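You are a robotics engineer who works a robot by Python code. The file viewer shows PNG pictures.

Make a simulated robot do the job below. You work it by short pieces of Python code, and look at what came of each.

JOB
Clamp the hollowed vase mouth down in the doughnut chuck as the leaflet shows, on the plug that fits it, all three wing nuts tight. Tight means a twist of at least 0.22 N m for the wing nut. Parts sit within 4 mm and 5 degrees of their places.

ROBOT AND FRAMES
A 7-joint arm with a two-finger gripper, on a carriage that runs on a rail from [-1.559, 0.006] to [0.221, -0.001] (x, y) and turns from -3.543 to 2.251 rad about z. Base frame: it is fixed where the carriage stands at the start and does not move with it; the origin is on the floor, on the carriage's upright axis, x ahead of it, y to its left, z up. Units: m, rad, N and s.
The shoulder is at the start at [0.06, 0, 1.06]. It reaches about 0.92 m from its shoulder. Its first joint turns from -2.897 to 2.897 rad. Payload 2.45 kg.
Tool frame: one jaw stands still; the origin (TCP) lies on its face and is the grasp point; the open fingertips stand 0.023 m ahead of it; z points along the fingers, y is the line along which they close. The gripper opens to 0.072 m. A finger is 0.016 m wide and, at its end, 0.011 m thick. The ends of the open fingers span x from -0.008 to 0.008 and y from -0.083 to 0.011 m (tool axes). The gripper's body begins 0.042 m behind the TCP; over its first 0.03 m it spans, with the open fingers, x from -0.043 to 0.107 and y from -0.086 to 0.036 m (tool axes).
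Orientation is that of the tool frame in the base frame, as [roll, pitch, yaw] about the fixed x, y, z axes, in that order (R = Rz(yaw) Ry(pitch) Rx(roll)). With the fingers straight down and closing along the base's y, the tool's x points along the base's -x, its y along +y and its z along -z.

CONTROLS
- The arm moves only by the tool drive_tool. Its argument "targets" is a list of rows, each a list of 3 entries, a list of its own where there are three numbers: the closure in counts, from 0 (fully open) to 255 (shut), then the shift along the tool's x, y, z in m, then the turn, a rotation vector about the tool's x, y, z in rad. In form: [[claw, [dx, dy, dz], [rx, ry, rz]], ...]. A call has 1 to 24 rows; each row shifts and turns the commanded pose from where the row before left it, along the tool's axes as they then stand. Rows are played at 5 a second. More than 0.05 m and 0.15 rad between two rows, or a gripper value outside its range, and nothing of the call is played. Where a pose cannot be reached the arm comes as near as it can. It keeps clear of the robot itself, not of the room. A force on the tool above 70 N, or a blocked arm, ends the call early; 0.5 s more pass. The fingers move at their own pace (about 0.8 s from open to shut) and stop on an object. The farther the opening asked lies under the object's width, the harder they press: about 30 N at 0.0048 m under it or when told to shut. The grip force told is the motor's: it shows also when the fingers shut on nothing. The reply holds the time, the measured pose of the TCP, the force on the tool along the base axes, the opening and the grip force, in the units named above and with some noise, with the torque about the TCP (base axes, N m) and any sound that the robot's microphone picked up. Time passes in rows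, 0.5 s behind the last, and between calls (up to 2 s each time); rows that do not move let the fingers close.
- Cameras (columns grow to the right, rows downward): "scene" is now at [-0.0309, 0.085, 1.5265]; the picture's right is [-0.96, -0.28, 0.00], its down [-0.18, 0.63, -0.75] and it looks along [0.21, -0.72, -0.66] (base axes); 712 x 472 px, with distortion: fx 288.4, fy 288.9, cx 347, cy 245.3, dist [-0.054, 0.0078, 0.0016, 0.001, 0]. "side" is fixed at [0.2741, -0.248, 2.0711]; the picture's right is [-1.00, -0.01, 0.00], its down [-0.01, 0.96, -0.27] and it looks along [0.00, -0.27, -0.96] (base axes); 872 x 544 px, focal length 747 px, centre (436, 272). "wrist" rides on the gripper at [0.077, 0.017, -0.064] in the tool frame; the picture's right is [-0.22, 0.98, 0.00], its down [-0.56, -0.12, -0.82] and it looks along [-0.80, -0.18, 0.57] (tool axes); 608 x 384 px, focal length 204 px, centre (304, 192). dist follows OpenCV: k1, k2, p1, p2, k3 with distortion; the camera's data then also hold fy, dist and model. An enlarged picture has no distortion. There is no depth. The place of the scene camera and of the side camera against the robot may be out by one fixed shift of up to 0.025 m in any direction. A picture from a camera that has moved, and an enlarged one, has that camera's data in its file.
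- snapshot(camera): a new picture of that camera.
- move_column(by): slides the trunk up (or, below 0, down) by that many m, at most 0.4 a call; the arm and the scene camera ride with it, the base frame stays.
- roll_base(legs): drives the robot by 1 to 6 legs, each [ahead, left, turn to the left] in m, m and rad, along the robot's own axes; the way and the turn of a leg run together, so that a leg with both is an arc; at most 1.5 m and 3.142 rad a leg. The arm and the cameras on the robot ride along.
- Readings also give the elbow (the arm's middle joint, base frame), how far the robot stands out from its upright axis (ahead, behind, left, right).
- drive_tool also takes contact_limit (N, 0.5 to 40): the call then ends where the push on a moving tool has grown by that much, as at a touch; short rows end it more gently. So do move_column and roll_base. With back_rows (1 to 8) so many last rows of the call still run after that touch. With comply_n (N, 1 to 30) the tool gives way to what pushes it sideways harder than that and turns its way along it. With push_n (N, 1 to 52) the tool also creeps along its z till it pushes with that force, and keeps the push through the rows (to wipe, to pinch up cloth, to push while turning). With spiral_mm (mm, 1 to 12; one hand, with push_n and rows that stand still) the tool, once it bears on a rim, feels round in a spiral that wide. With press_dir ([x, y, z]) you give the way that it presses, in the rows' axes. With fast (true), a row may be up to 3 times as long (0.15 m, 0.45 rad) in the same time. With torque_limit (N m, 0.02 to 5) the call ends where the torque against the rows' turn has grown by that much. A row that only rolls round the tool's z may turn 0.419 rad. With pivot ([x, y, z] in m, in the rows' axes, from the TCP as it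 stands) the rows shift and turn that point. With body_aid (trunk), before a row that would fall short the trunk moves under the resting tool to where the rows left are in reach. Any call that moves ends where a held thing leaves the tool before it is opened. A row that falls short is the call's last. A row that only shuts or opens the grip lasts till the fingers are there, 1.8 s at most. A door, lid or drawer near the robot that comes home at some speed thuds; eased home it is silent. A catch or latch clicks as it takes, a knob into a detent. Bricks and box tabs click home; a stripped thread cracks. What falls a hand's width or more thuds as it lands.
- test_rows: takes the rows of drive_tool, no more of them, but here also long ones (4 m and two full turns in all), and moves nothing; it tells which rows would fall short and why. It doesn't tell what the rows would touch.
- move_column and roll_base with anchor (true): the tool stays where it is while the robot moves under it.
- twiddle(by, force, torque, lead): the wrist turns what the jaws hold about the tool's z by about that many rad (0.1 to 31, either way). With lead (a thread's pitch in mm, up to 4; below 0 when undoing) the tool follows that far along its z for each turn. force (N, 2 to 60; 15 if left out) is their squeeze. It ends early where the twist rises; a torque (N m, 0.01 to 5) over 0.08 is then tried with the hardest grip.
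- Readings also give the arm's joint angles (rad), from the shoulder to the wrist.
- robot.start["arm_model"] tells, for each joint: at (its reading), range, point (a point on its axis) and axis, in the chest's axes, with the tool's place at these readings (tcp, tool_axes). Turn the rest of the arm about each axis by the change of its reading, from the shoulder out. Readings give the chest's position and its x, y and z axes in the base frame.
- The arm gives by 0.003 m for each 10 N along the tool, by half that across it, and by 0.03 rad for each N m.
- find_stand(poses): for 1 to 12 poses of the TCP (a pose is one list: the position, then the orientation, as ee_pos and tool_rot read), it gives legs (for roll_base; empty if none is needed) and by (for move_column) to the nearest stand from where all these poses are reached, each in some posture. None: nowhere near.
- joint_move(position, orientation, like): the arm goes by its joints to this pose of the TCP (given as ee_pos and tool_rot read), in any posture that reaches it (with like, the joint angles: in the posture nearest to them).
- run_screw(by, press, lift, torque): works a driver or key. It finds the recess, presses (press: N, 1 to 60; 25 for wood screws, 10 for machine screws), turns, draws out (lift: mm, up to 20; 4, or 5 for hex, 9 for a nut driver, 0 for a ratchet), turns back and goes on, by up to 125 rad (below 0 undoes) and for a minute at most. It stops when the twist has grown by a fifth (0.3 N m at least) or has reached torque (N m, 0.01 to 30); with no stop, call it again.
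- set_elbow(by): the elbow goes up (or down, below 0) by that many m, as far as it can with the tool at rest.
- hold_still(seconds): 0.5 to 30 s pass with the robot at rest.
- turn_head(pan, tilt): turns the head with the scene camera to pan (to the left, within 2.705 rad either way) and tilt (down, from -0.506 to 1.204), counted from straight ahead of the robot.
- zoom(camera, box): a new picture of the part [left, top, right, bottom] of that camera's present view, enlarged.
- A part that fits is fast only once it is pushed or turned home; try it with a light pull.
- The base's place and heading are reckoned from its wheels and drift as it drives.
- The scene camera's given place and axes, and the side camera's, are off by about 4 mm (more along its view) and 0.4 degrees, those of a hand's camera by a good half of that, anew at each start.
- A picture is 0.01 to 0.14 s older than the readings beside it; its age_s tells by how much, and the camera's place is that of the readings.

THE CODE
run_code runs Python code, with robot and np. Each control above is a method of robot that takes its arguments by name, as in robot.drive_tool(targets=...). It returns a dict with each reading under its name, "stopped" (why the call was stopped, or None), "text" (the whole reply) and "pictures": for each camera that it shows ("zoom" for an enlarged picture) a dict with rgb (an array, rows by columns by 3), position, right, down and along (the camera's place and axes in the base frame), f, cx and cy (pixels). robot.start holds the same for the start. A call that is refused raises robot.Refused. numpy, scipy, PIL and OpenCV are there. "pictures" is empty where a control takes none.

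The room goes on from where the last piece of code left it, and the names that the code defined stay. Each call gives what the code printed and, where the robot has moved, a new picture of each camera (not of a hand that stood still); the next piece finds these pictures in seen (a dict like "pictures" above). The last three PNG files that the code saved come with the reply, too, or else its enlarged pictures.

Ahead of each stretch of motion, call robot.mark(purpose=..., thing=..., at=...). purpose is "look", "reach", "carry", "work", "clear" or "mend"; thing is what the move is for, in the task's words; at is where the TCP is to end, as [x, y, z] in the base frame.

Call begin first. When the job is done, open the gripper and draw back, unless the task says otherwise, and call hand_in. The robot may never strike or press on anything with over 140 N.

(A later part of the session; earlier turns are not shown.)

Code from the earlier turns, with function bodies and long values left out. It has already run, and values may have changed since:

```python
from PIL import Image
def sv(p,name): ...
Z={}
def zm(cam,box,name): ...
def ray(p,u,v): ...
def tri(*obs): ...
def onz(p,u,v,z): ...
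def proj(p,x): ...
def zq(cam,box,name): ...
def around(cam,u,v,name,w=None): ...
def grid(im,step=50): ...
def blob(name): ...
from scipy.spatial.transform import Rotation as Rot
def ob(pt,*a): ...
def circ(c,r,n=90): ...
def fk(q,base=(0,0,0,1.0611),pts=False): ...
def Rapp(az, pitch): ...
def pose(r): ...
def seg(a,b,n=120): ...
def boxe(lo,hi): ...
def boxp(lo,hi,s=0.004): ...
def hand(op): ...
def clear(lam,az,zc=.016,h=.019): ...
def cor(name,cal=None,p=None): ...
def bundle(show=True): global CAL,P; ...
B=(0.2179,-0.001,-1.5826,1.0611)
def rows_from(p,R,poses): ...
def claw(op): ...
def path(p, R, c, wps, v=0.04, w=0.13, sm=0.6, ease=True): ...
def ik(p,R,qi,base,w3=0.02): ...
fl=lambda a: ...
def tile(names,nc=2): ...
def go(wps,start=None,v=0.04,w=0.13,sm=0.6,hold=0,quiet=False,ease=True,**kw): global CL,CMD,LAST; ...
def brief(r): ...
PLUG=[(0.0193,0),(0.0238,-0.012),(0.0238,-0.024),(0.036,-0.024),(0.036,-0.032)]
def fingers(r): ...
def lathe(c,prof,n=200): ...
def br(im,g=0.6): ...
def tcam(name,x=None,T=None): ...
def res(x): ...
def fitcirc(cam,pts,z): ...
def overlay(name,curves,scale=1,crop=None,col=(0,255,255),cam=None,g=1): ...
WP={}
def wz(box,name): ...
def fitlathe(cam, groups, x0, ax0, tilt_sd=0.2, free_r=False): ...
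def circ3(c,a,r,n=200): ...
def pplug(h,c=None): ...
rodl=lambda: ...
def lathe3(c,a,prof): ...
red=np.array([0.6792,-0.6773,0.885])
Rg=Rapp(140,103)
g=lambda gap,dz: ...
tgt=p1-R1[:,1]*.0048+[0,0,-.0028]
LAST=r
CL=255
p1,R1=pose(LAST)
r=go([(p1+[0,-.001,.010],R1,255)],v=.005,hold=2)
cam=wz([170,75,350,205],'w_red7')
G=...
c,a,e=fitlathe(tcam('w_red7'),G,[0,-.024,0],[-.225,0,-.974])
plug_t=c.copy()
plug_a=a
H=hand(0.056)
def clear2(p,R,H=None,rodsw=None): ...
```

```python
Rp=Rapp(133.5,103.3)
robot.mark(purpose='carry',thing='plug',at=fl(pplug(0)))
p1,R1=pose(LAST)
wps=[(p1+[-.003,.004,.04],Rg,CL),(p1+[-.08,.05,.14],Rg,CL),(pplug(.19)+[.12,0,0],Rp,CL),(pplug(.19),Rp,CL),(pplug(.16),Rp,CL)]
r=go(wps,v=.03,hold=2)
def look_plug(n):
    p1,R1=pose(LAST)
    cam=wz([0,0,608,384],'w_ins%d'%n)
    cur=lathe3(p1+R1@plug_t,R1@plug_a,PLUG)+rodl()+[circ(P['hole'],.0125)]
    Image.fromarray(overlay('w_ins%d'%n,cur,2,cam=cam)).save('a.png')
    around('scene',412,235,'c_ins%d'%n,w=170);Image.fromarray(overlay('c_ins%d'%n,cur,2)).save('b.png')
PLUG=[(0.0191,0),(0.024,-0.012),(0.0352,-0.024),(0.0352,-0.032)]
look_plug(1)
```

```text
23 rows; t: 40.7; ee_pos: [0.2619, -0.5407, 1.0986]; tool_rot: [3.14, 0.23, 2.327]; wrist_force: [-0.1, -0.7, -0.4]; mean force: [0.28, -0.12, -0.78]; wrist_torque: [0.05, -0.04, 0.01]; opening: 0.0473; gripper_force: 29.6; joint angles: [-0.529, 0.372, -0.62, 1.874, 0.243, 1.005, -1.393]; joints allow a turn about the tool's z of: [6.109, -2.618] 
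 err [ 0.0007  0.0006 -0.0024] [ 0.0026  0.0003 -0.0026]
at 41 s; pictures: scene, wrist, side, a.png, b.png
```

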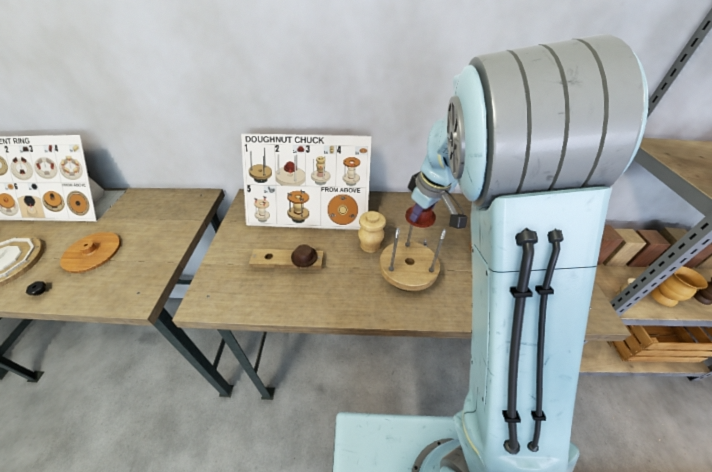

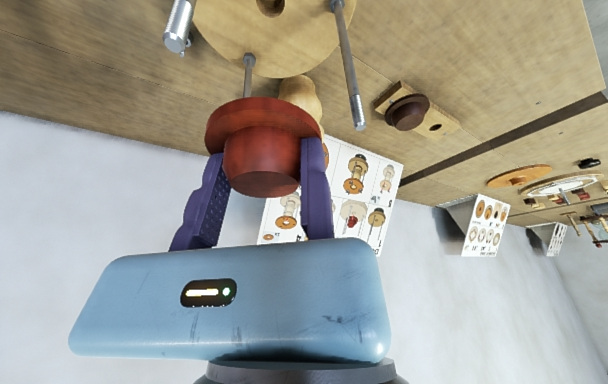

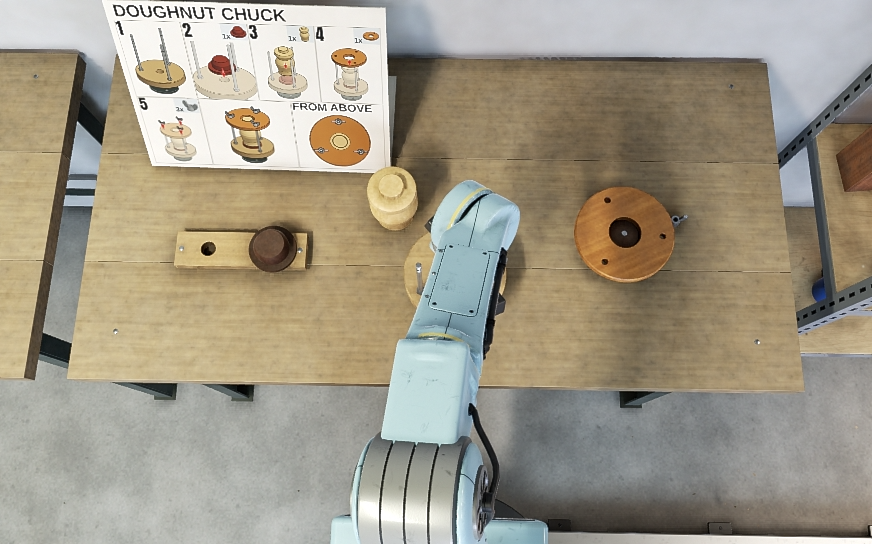

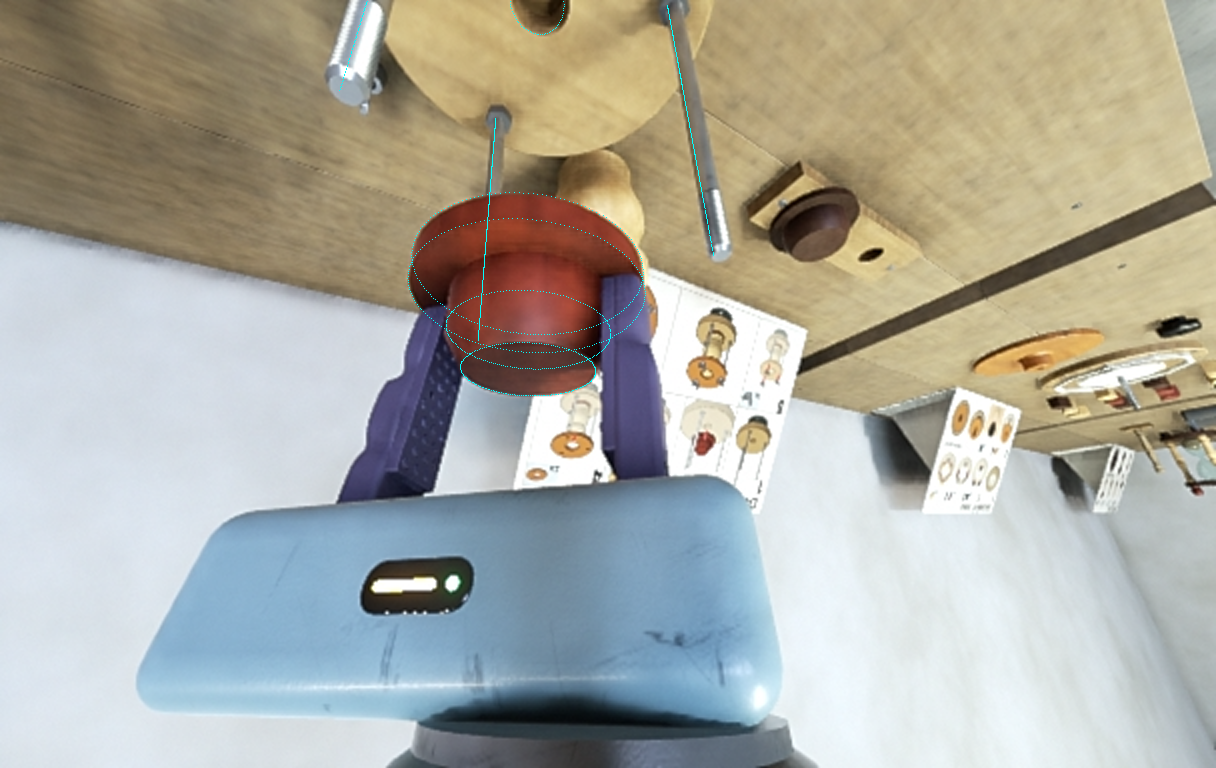

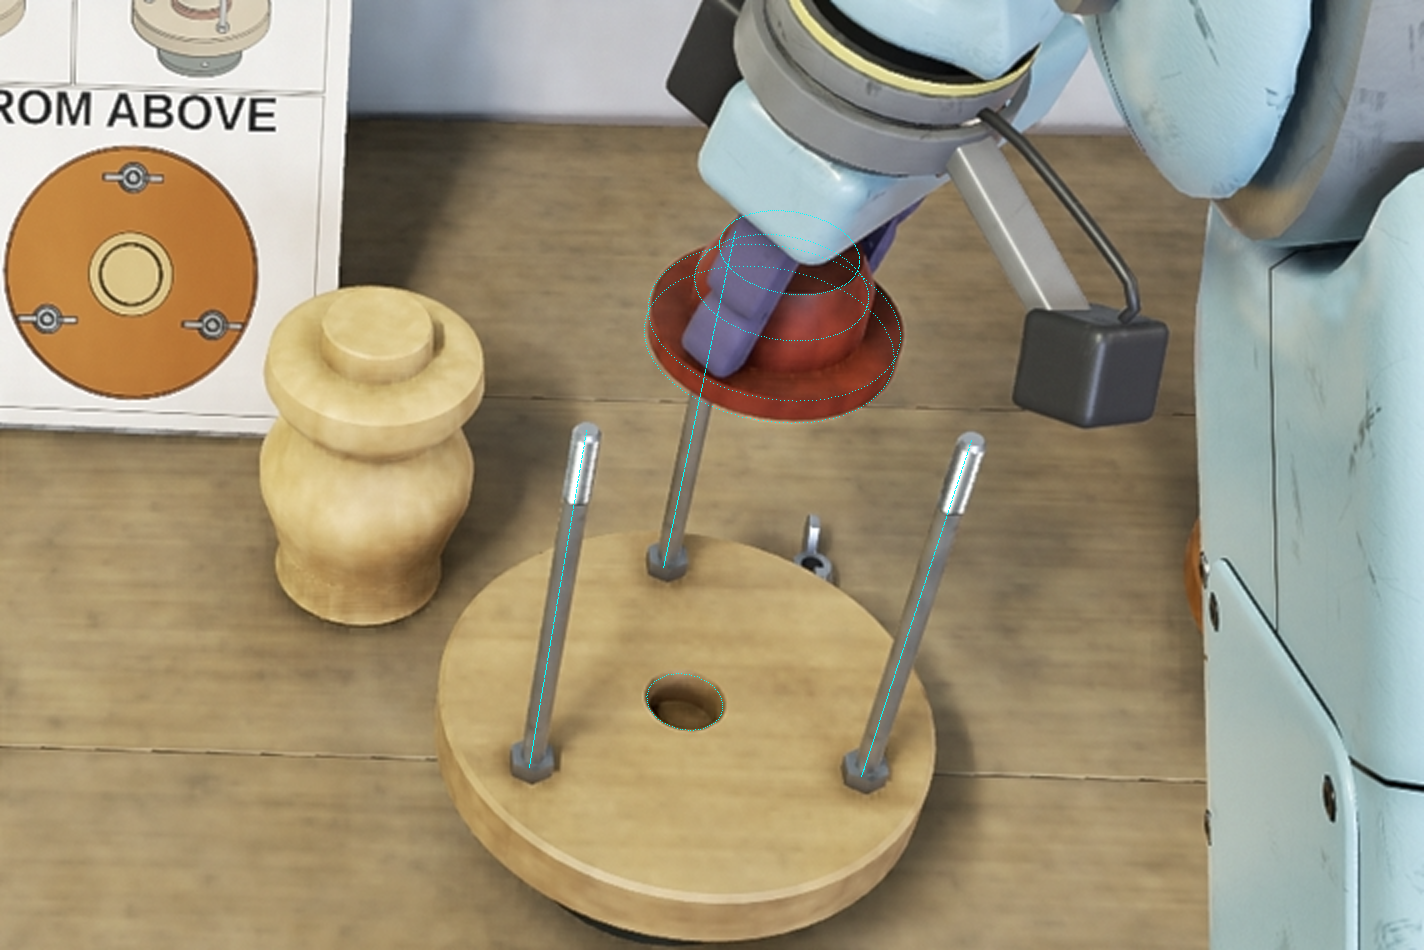

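```python
hc=P['hole']+[.001,0,0]
r=go([(pplug(.085,hc),Rp,CL)],v=.025)
r=go([(pplug(.026,hc),Rp,CL)],v=.02,contact_limit=4,hold=1)
look_plug(2)
```

```text
4 rows; t: 42.0; ee_pos: [0.261, -0.5401, 1.0268]; tool_rot: [-3.14, 0.236, 2.329]; wrist_force: [0.8, 0.3, -0.8]; wrist_torque: [0.01, 0.0, 0.02]; opening: 0.0473; gripper_force: 29.3; joint angles: [-0.447, 0.468, -0.524, 1.974, 0.44, 0.796, -1.48]; joints allow a turn about the tool's z of: [6.109, -2.793] 
 err [-0.0012  0.0012  0.0008] [-0.0039 -0.0015 -0.0014]
5 rows; t: 45.1; ee_pos: [0.2637, -0.5413, 0.9667]; tool_rot: [3.137, 0.23, 2.337]; wrist_force: [-0.4, -0.6, -0.5]; wrist_torque: [0.02, 0.01, 0.01]; opening: 0.0473; gripper_force: 29.9; joint angles: [-0.38, 0.574, -0.442, 2.012, 0.62, 0.663, -1.593]; joints allow a turn about the tool's z of: [6.109, -2.967] 
 err [ 0.0015  0.     -0.0003] [ 0.0046 -0.0018  0.008 ]
at 45 s; pictures: scene, wrist, side, a.png, b.png
```

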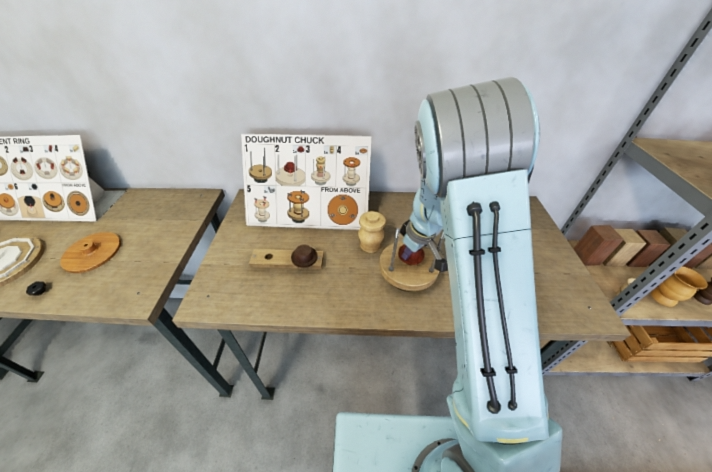

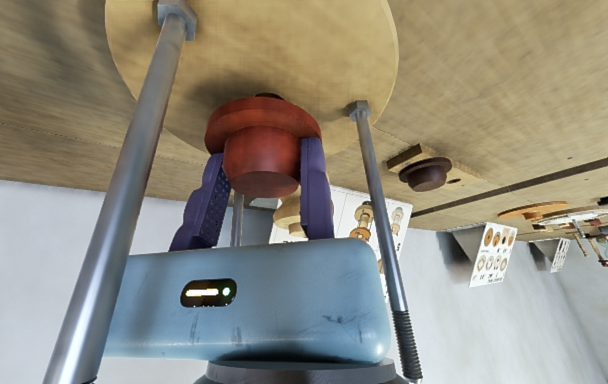

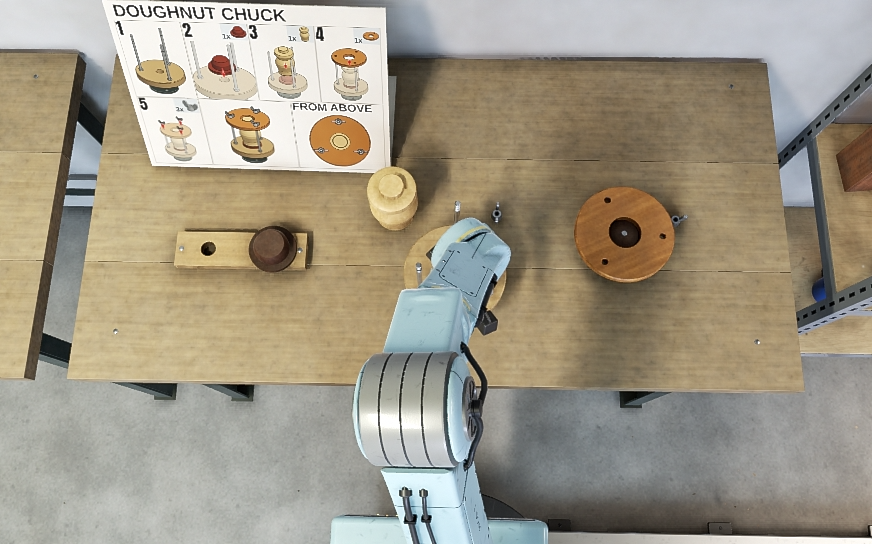

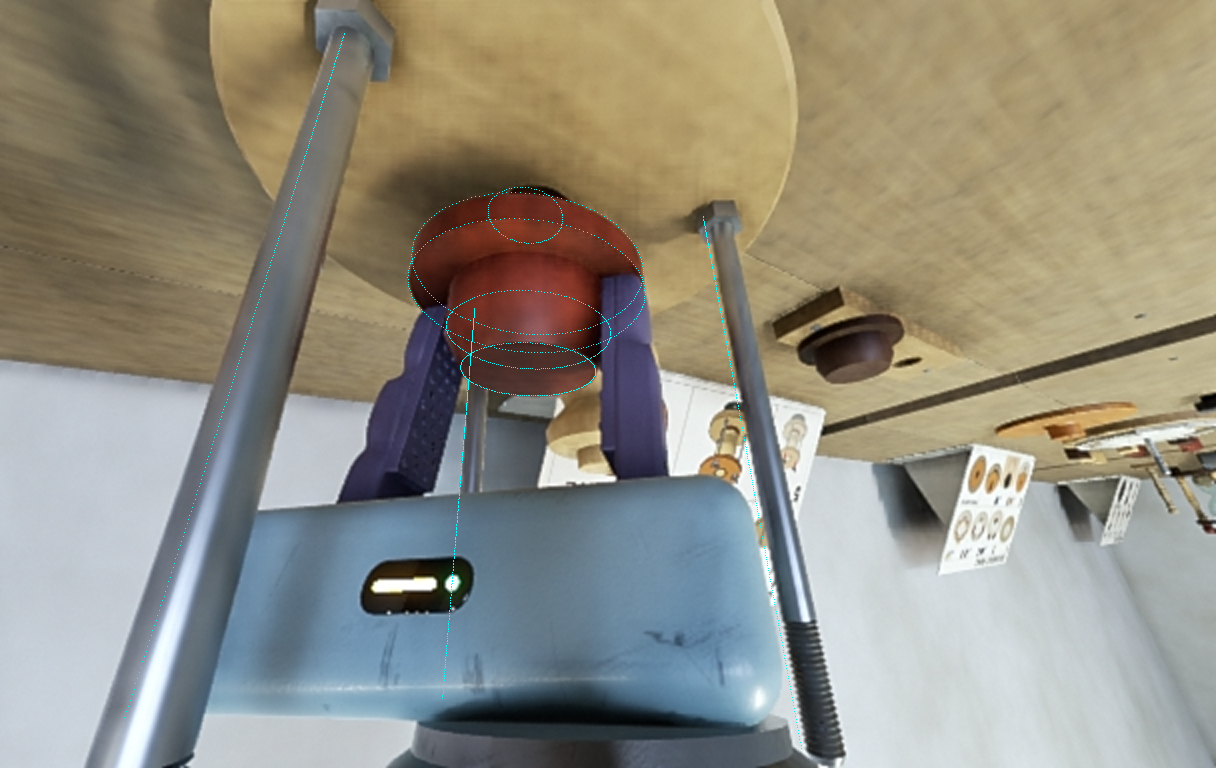

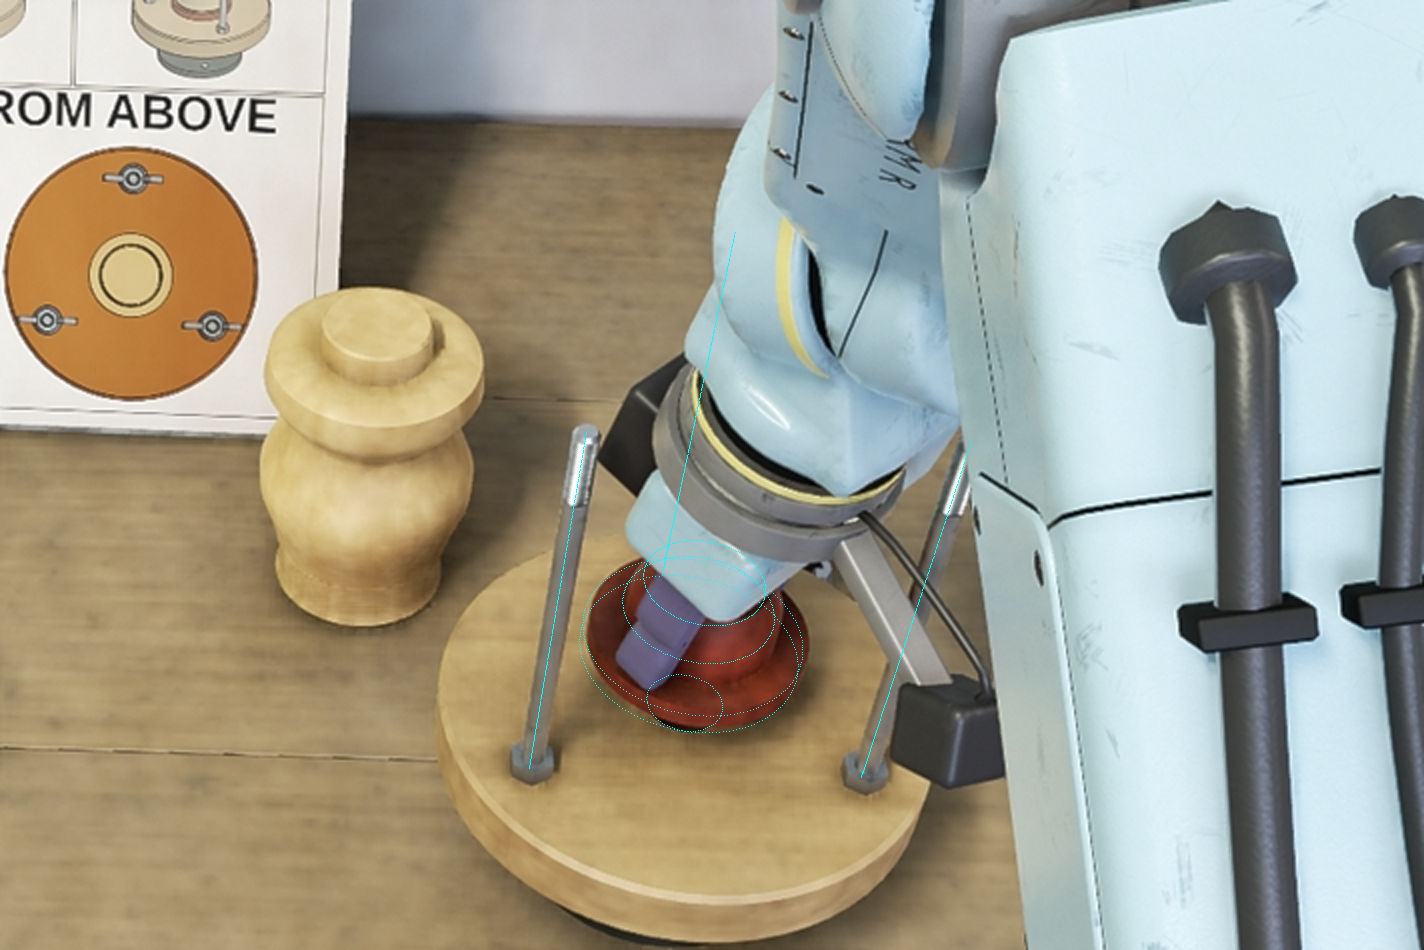

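```python
from scipy.ndimage import map_coordinates,gaussian_filter
def samp(im,uv): return np.stack([map_coordinates(im[...,k],[uv[...,1]-.5,uv[...,0]-.5],order=1,mode='nearest') for k in range(3)],-1)
def rodobs(cam,top,dzs,rad=.004,search=.006):
    im=gaussian_filter(cam['rgb'].astype(float),(.6,.6,0));out=[]
    h=np.array(top)-cam['position'];h[2]=0;h/=np.linalg.norm(h);n=np.cross([0,0,1.],h)
    for d0,d1 in dzs:
        s=np.arange(-search-rad-.001,search+rad+.001,.00005);zz=np.linspace(d0,d1,15)
        X=np.array(top)+s[:,None,None]*n+zz[None,:,None]*np.array([0,0,-1.])
        pr=samp(im,proj(cam,X));g=np.linalg.norm(np.gradient(pr,axis=0),axis=2).mean(1)
        best=(0,0,0)
        for k in range(int(2*rad*.92/.00005),int(2*rad*1.08/.00005)):
            sc=np.sqrt(g[:-k]*g[k:]);i=np.argmax(sc)
            if sc[i]>best[0]:best=(sc[i],(s[i]+s[i+k])/2,k*.00005)
        out.append((n,best[1],best[2]))
    return out
cam=tcam('w_ins2',T=WP['w_ins2']);A=[];b=[]
for k,dz in [('rodR',[(.06,.075),(.085,.1),(.11,.125)]),('rodL',[(.035,.05),(.06,.075),(.1,.13)]),('rodF',[(.06,.08)])]:
    for n,o,w in rodobs(cam,P[k],dz): print(k,n,round(o,5),round(w,5));A.append(n[:2]);b.append(o)
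d=np.linalg.lstsq(np.array(A),np.array(b),rcond=None)[0];print(d,np.array(A)@d-b)
p1,R1=pose(LAST);print('spigot',p1+R1@(plug_t-plug_a*.044),R1@plug_a,'chuck',P['hole'],np.mean([P[k] for k in('rodF','rodL','rodR')],0))
cam=wz([215,65,315,130],'w_ins2z');Image.fromarray(overlay('w_ins2z',[circ(P['hole']+[d[0],d[1],0],.0125)],2,cam=cam,g=.6)).save('a.png')
```

```text
rodR [ 0.9767 -0.2146  0.    ] 0.00227 0.00815
rodR [ 0.9767 -0.2146  0.    ] 0.0022 0.0082
rodR [ 0.9767 -0.2146  0.    ] 0.00222 0.00815
rodL [ 0.6232  0.7821 -0.    ] 0.0047 0.0075
rodL [ 0.6232  0.7821 -0.    ] 0.00475 0.0075
rodL [ 0.6232  0.7821 -0.    ] 0.00487 0.00755
rodF [ 0.9756  0.2197 -0.    ] -0.00403 0.00855
[0.0016 0.0036] [-0.0015 -0.0014 -0.0015 -0.0009 -0.001  -0.0011  0.0063]
spigot [ 0.2505 -0.5612  0.9216] [-0.0046 -0.0161  0.9999] chuck [ 0.2476 -0.5618  0.9079] [ 0.2477 -0.5627  1.0557]
at 45 s; pictures: a.png
```

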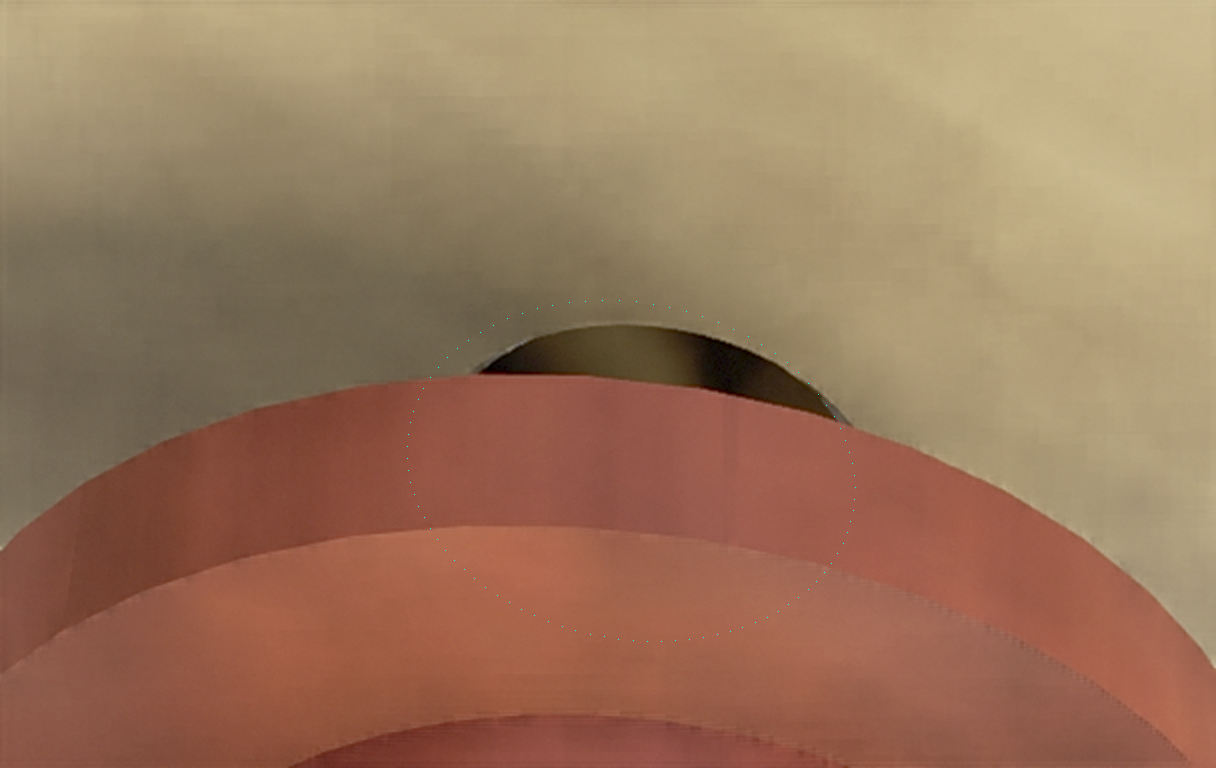

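```python
p1,R1=pose(LAST)
Rp2=Rot.from_rotvec([-0.008,0,0]).as_matrix()@R1
t1=p1+[-.001,.0018,-.008]
r=go([(t1,Rp2,CL),(t1+[0,0,-.021],Rp2,CL)],v=.0025,contact_limit=3)
p1,R1=pose(LAST);print('spigot',p1+R1@(plug_t-plug_a*.044))
look_plug(3)
```

```text
13 rows; t: 47.3; ee_pos: [0.2617, -0.5404, 0.9531]; tool_rot: [-3.139, 0.238, 2.333]; wrist_force: [0.3, 0.6, 0.1]; wrist_torque: [0.01, -0.02, -0.01]; opening: 0.0473; gripper_force: 29.6; joint angles: [-0.347, 0.59, -0.4, 2.037, 0.682, 0.602, -1.628]; joints allow a turn about the tool's z of: [6.109, -2.967]; stopped in row 9: the force on the tool changed by as much as was asked; the commanded pose now lies on the row's line, as far along as the tool got 
 err [-0.001  -0.0009  0.0154] [-0.0026 -0.0005 -0.0057]
spigot [ 0.2484 -0.5607  0.9082]
at 47 s; pictures: scene, wrist, side, a.png, b.png
```

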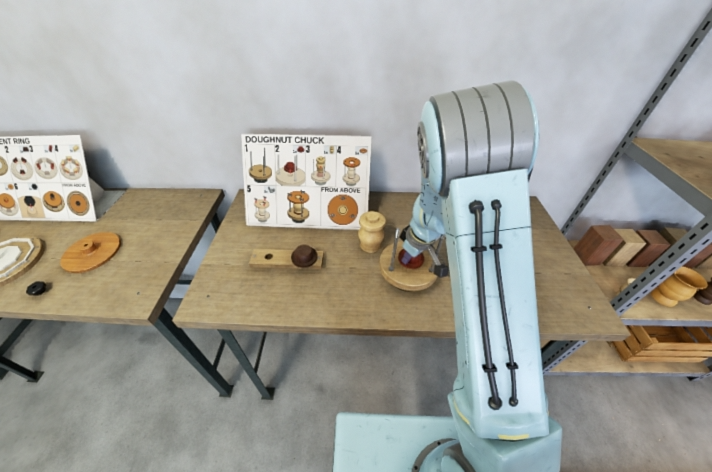

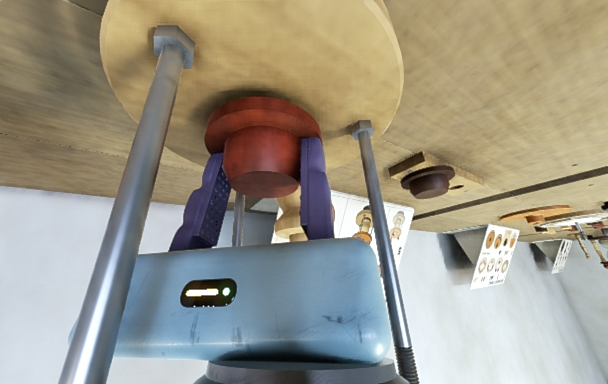

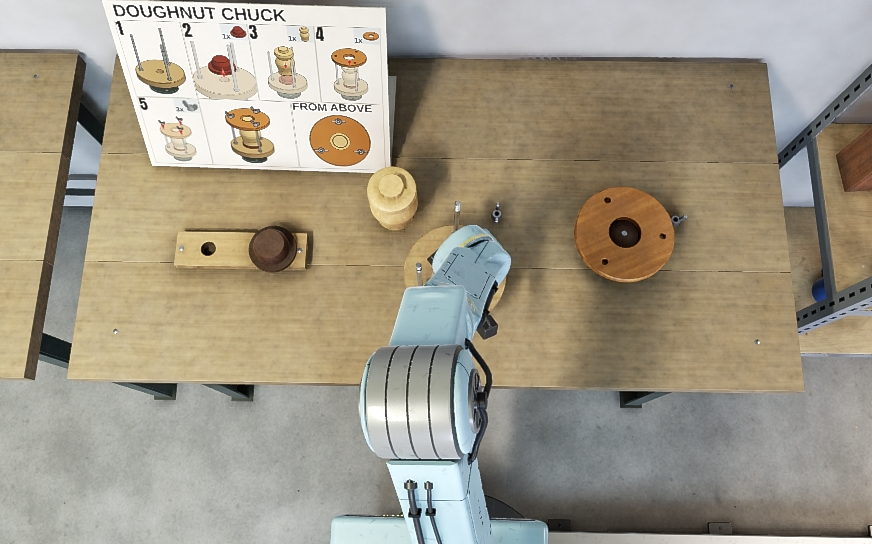

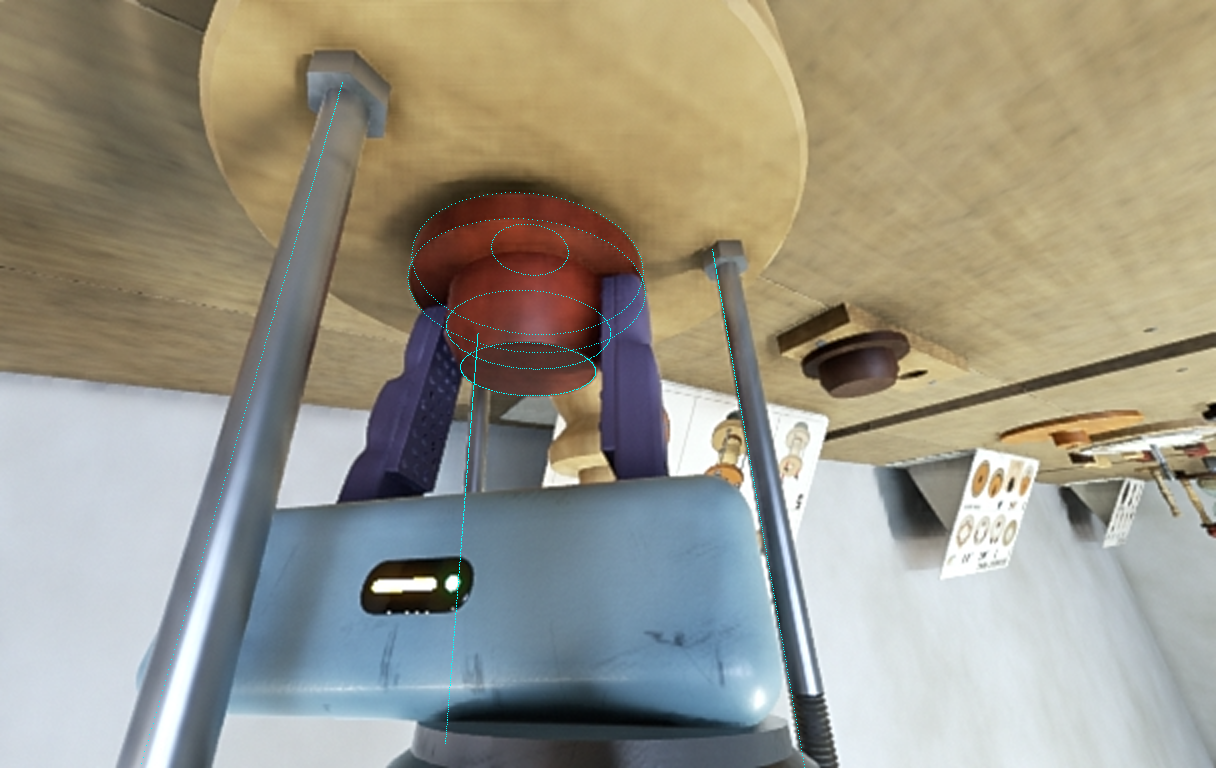

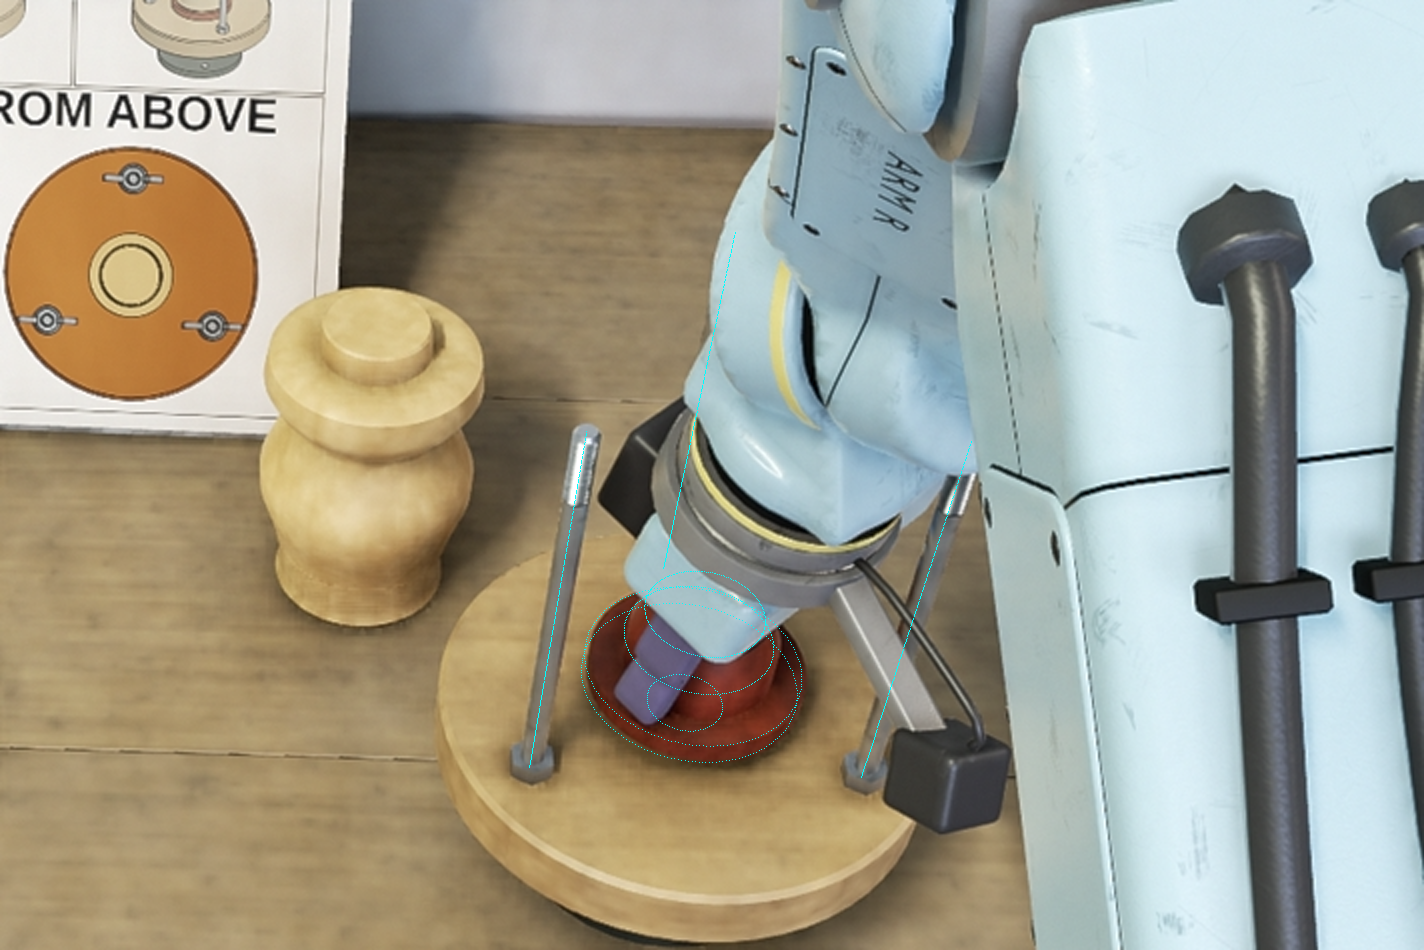

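```python
p1,R1=pose(LAST)
cur=lathe3(p1+R1@plug_t,R1@plug_a,PLUG[2:])+rodl()+[circ(P['hole'],.08,500)]
around('scene',412,262,'c_ins3z',w=80);Image.fromarray(overlay('c_ins3z',cur,2,g=.7)).save('a.png')
cam=tcam('w_ins3',T=WP['w_ins3']);A=[];b=[]
for k,dz in [('rodR',[(.06,.075),(.085,.1),(.11,.125)]),('rodL',[(.035,.05),(.06,.075),(.1,.13)]),('rodF',[(.095,.115)])]:
    for n,o,w in rodobs(cam,P[k]+[.003,.003,0],dz,search=.003): print(k,n,round(o,5),round(w,5));A.append(n[:2]);b.append(o)
d=np.linalg.lstsq(np.array(A),np.array(b),rcond=None)[0];print(d+.003,np.array(A)@d-b)
dd=np.array([d[0]+.003,d[1]+.003,0])
cam=wz([90,0,420,208],'w_ins3z')
cur=lathe3(p1+R1@plug_t,R1@plug_a,PLUG+[(.012,-.044)])+[c+dd for c in rodl()+[circ(P['hole'],.08,900),circ(P['hole'],.0125,60)]]
Image.fromarray(overlay('w_ins3z',cur,2,cam=cam,g=.9)).save('b.png');print(cam['position'],Z['w_ins3z']['position'],R1.T@(Z['w_ins3z']['position']-p1))
```

```text
rodR [ 0.9875 -0.1574  0.    ] -0.00043 0.00755
rodR [ 0.9875 -0.1574  0.    ] -0.00045 0.0076
rodR [ 0.9875 -0.1574  0.    ] -0.00043 0.00755
rodL [ 0.5977  0.8017 -0.    ] -0.00108 0.00745
rodL [ 0.5977  0.8017 -0.    ] -0.00108 0.00745
rodL [ 0.5977  0.8017 -0.    ] -0.00098 0.00745
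rodF [ 0.9691  0.2468 -0.    ] -0.00043 0.00815
[0.0025 0.0021] [ 0.0001  0.0001  0.0001  0.0001  0.0001 -0.     -0.0003]
[ 0.2085 -0.4574  1.0001] [ 0.2105 -0.4632  0.9959] [ 0.0785  0.0161 -0.0631]
at 47 s; pictures: a.png, b.png
```

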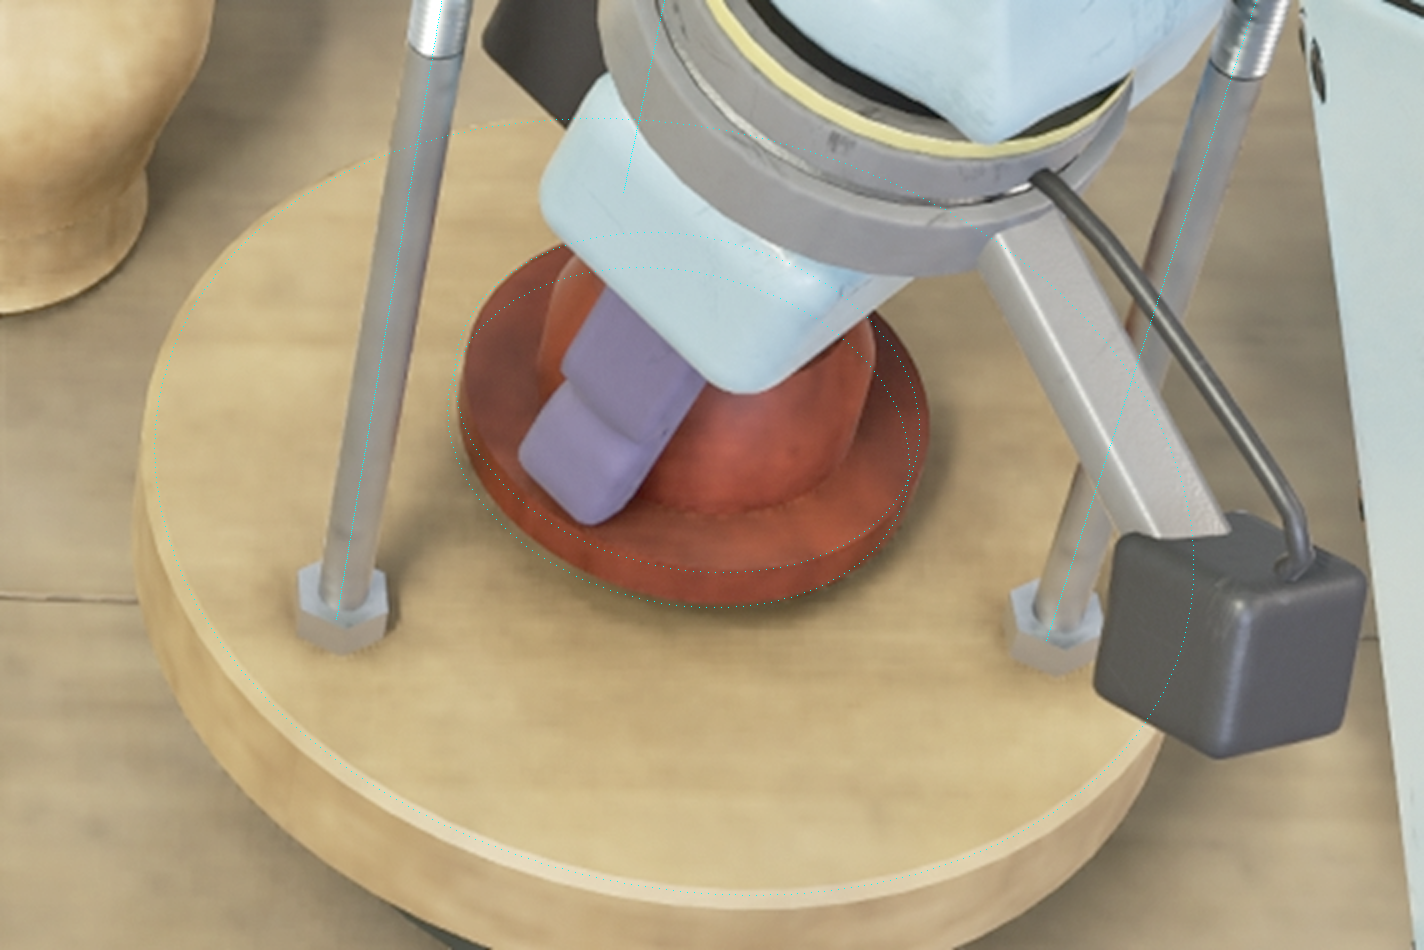

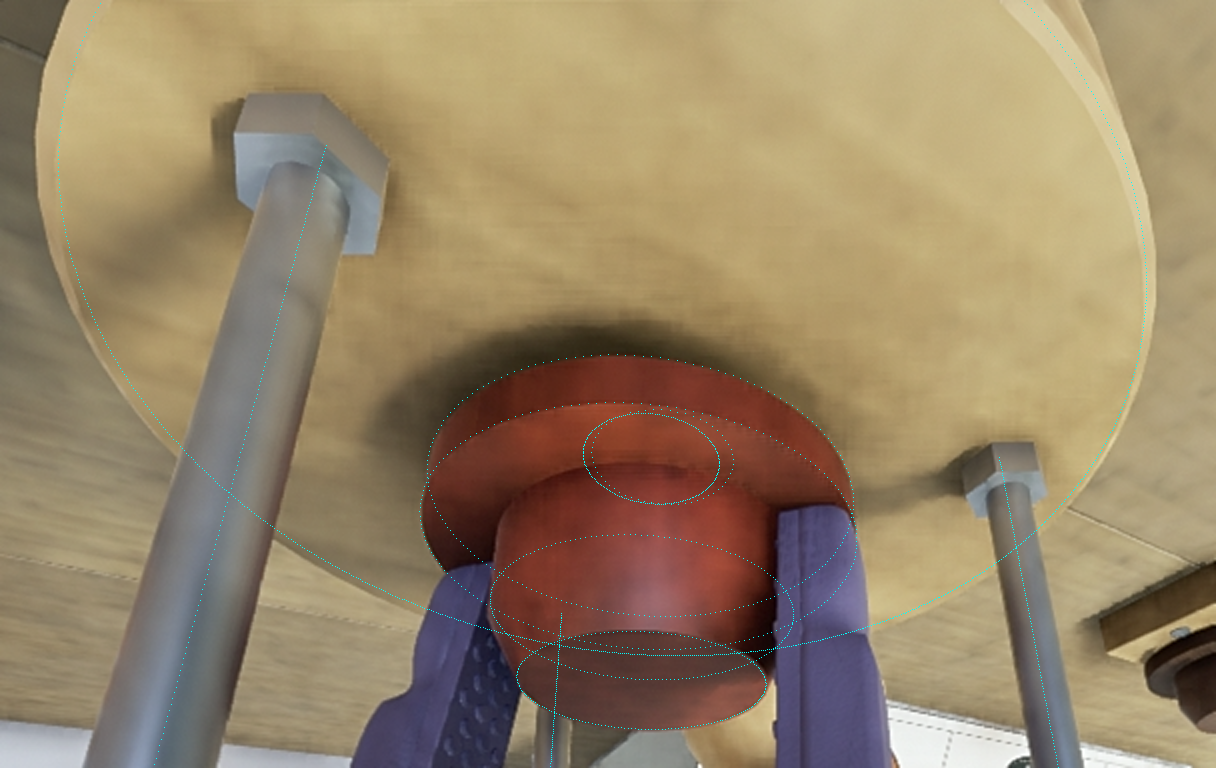

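```python
p1,R1=pose(LAST)
robot.mark(purpose='work',thing='plug',at=fl(p1+[.001,0,-.012]))
dn=fl(R1.T@[0,0,-1.])
r=robot.drive_tool(targets=[[255,fl(R1.T@[.001,0,0]),[0,0,0]]]);LAST=r;print(brief(r))
r=robot.drive_tool(targets=[[255,[0,0,0],[0,0,0]]]*5,push_n=5,spiral_mm=3,press_dir=dn);LAST=r;print(brief(r))
p1,R1=pose(LAST);print('spigot',p1+R1@(plug_t-plug_a*.044))
look_plug(4)
```

```text
t: 47.8; ee_pos: [0.2623, -0.54, 0.953]; tool_rot: [-3.137, 0.238, 2.333]; wrist_force: [0.5, 0.8, -0.8]; wrist_torque: [0.0, 0.0, -0.02]; opening: 0.0473; gripper_force: 30.0; joint angles: [-0.351, 0.59, -0.4, 2.037, 0.682, 0.6, -1.627]; joints allow a turn about the tool's z of: [6.109, -2.967]
t: 51.1; ee_pos: [0.2623, -0.5396, 0.9436]; tool_rot: [-3.133, 0.237, 2.327]; wrist_force: [-0.6, 0.7, 1.2]; mean force: [0.34, 0.76, 2.07]; wrist_torque: [0.06, 0.02, 0.0]; opening: 0.0473; gripper_force: 29.6; joint angles: [-0.34, 0.606, -0.38, 2.046, 0.714, 0.564, -1.63]; joints allow a turn about the tool's z of: [6.109, -2.967]; the tool went since the first touch: [0.0004, 0.0005, -0.0087]; stopped in row 5: it sank and bears again, or is held from two sides; the commanded pose is now the measured one
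spigot [ 0.2486 -0.5599  0.8988]
at 51 s; pictures: scene, wrist, side, a.png, b.png
```

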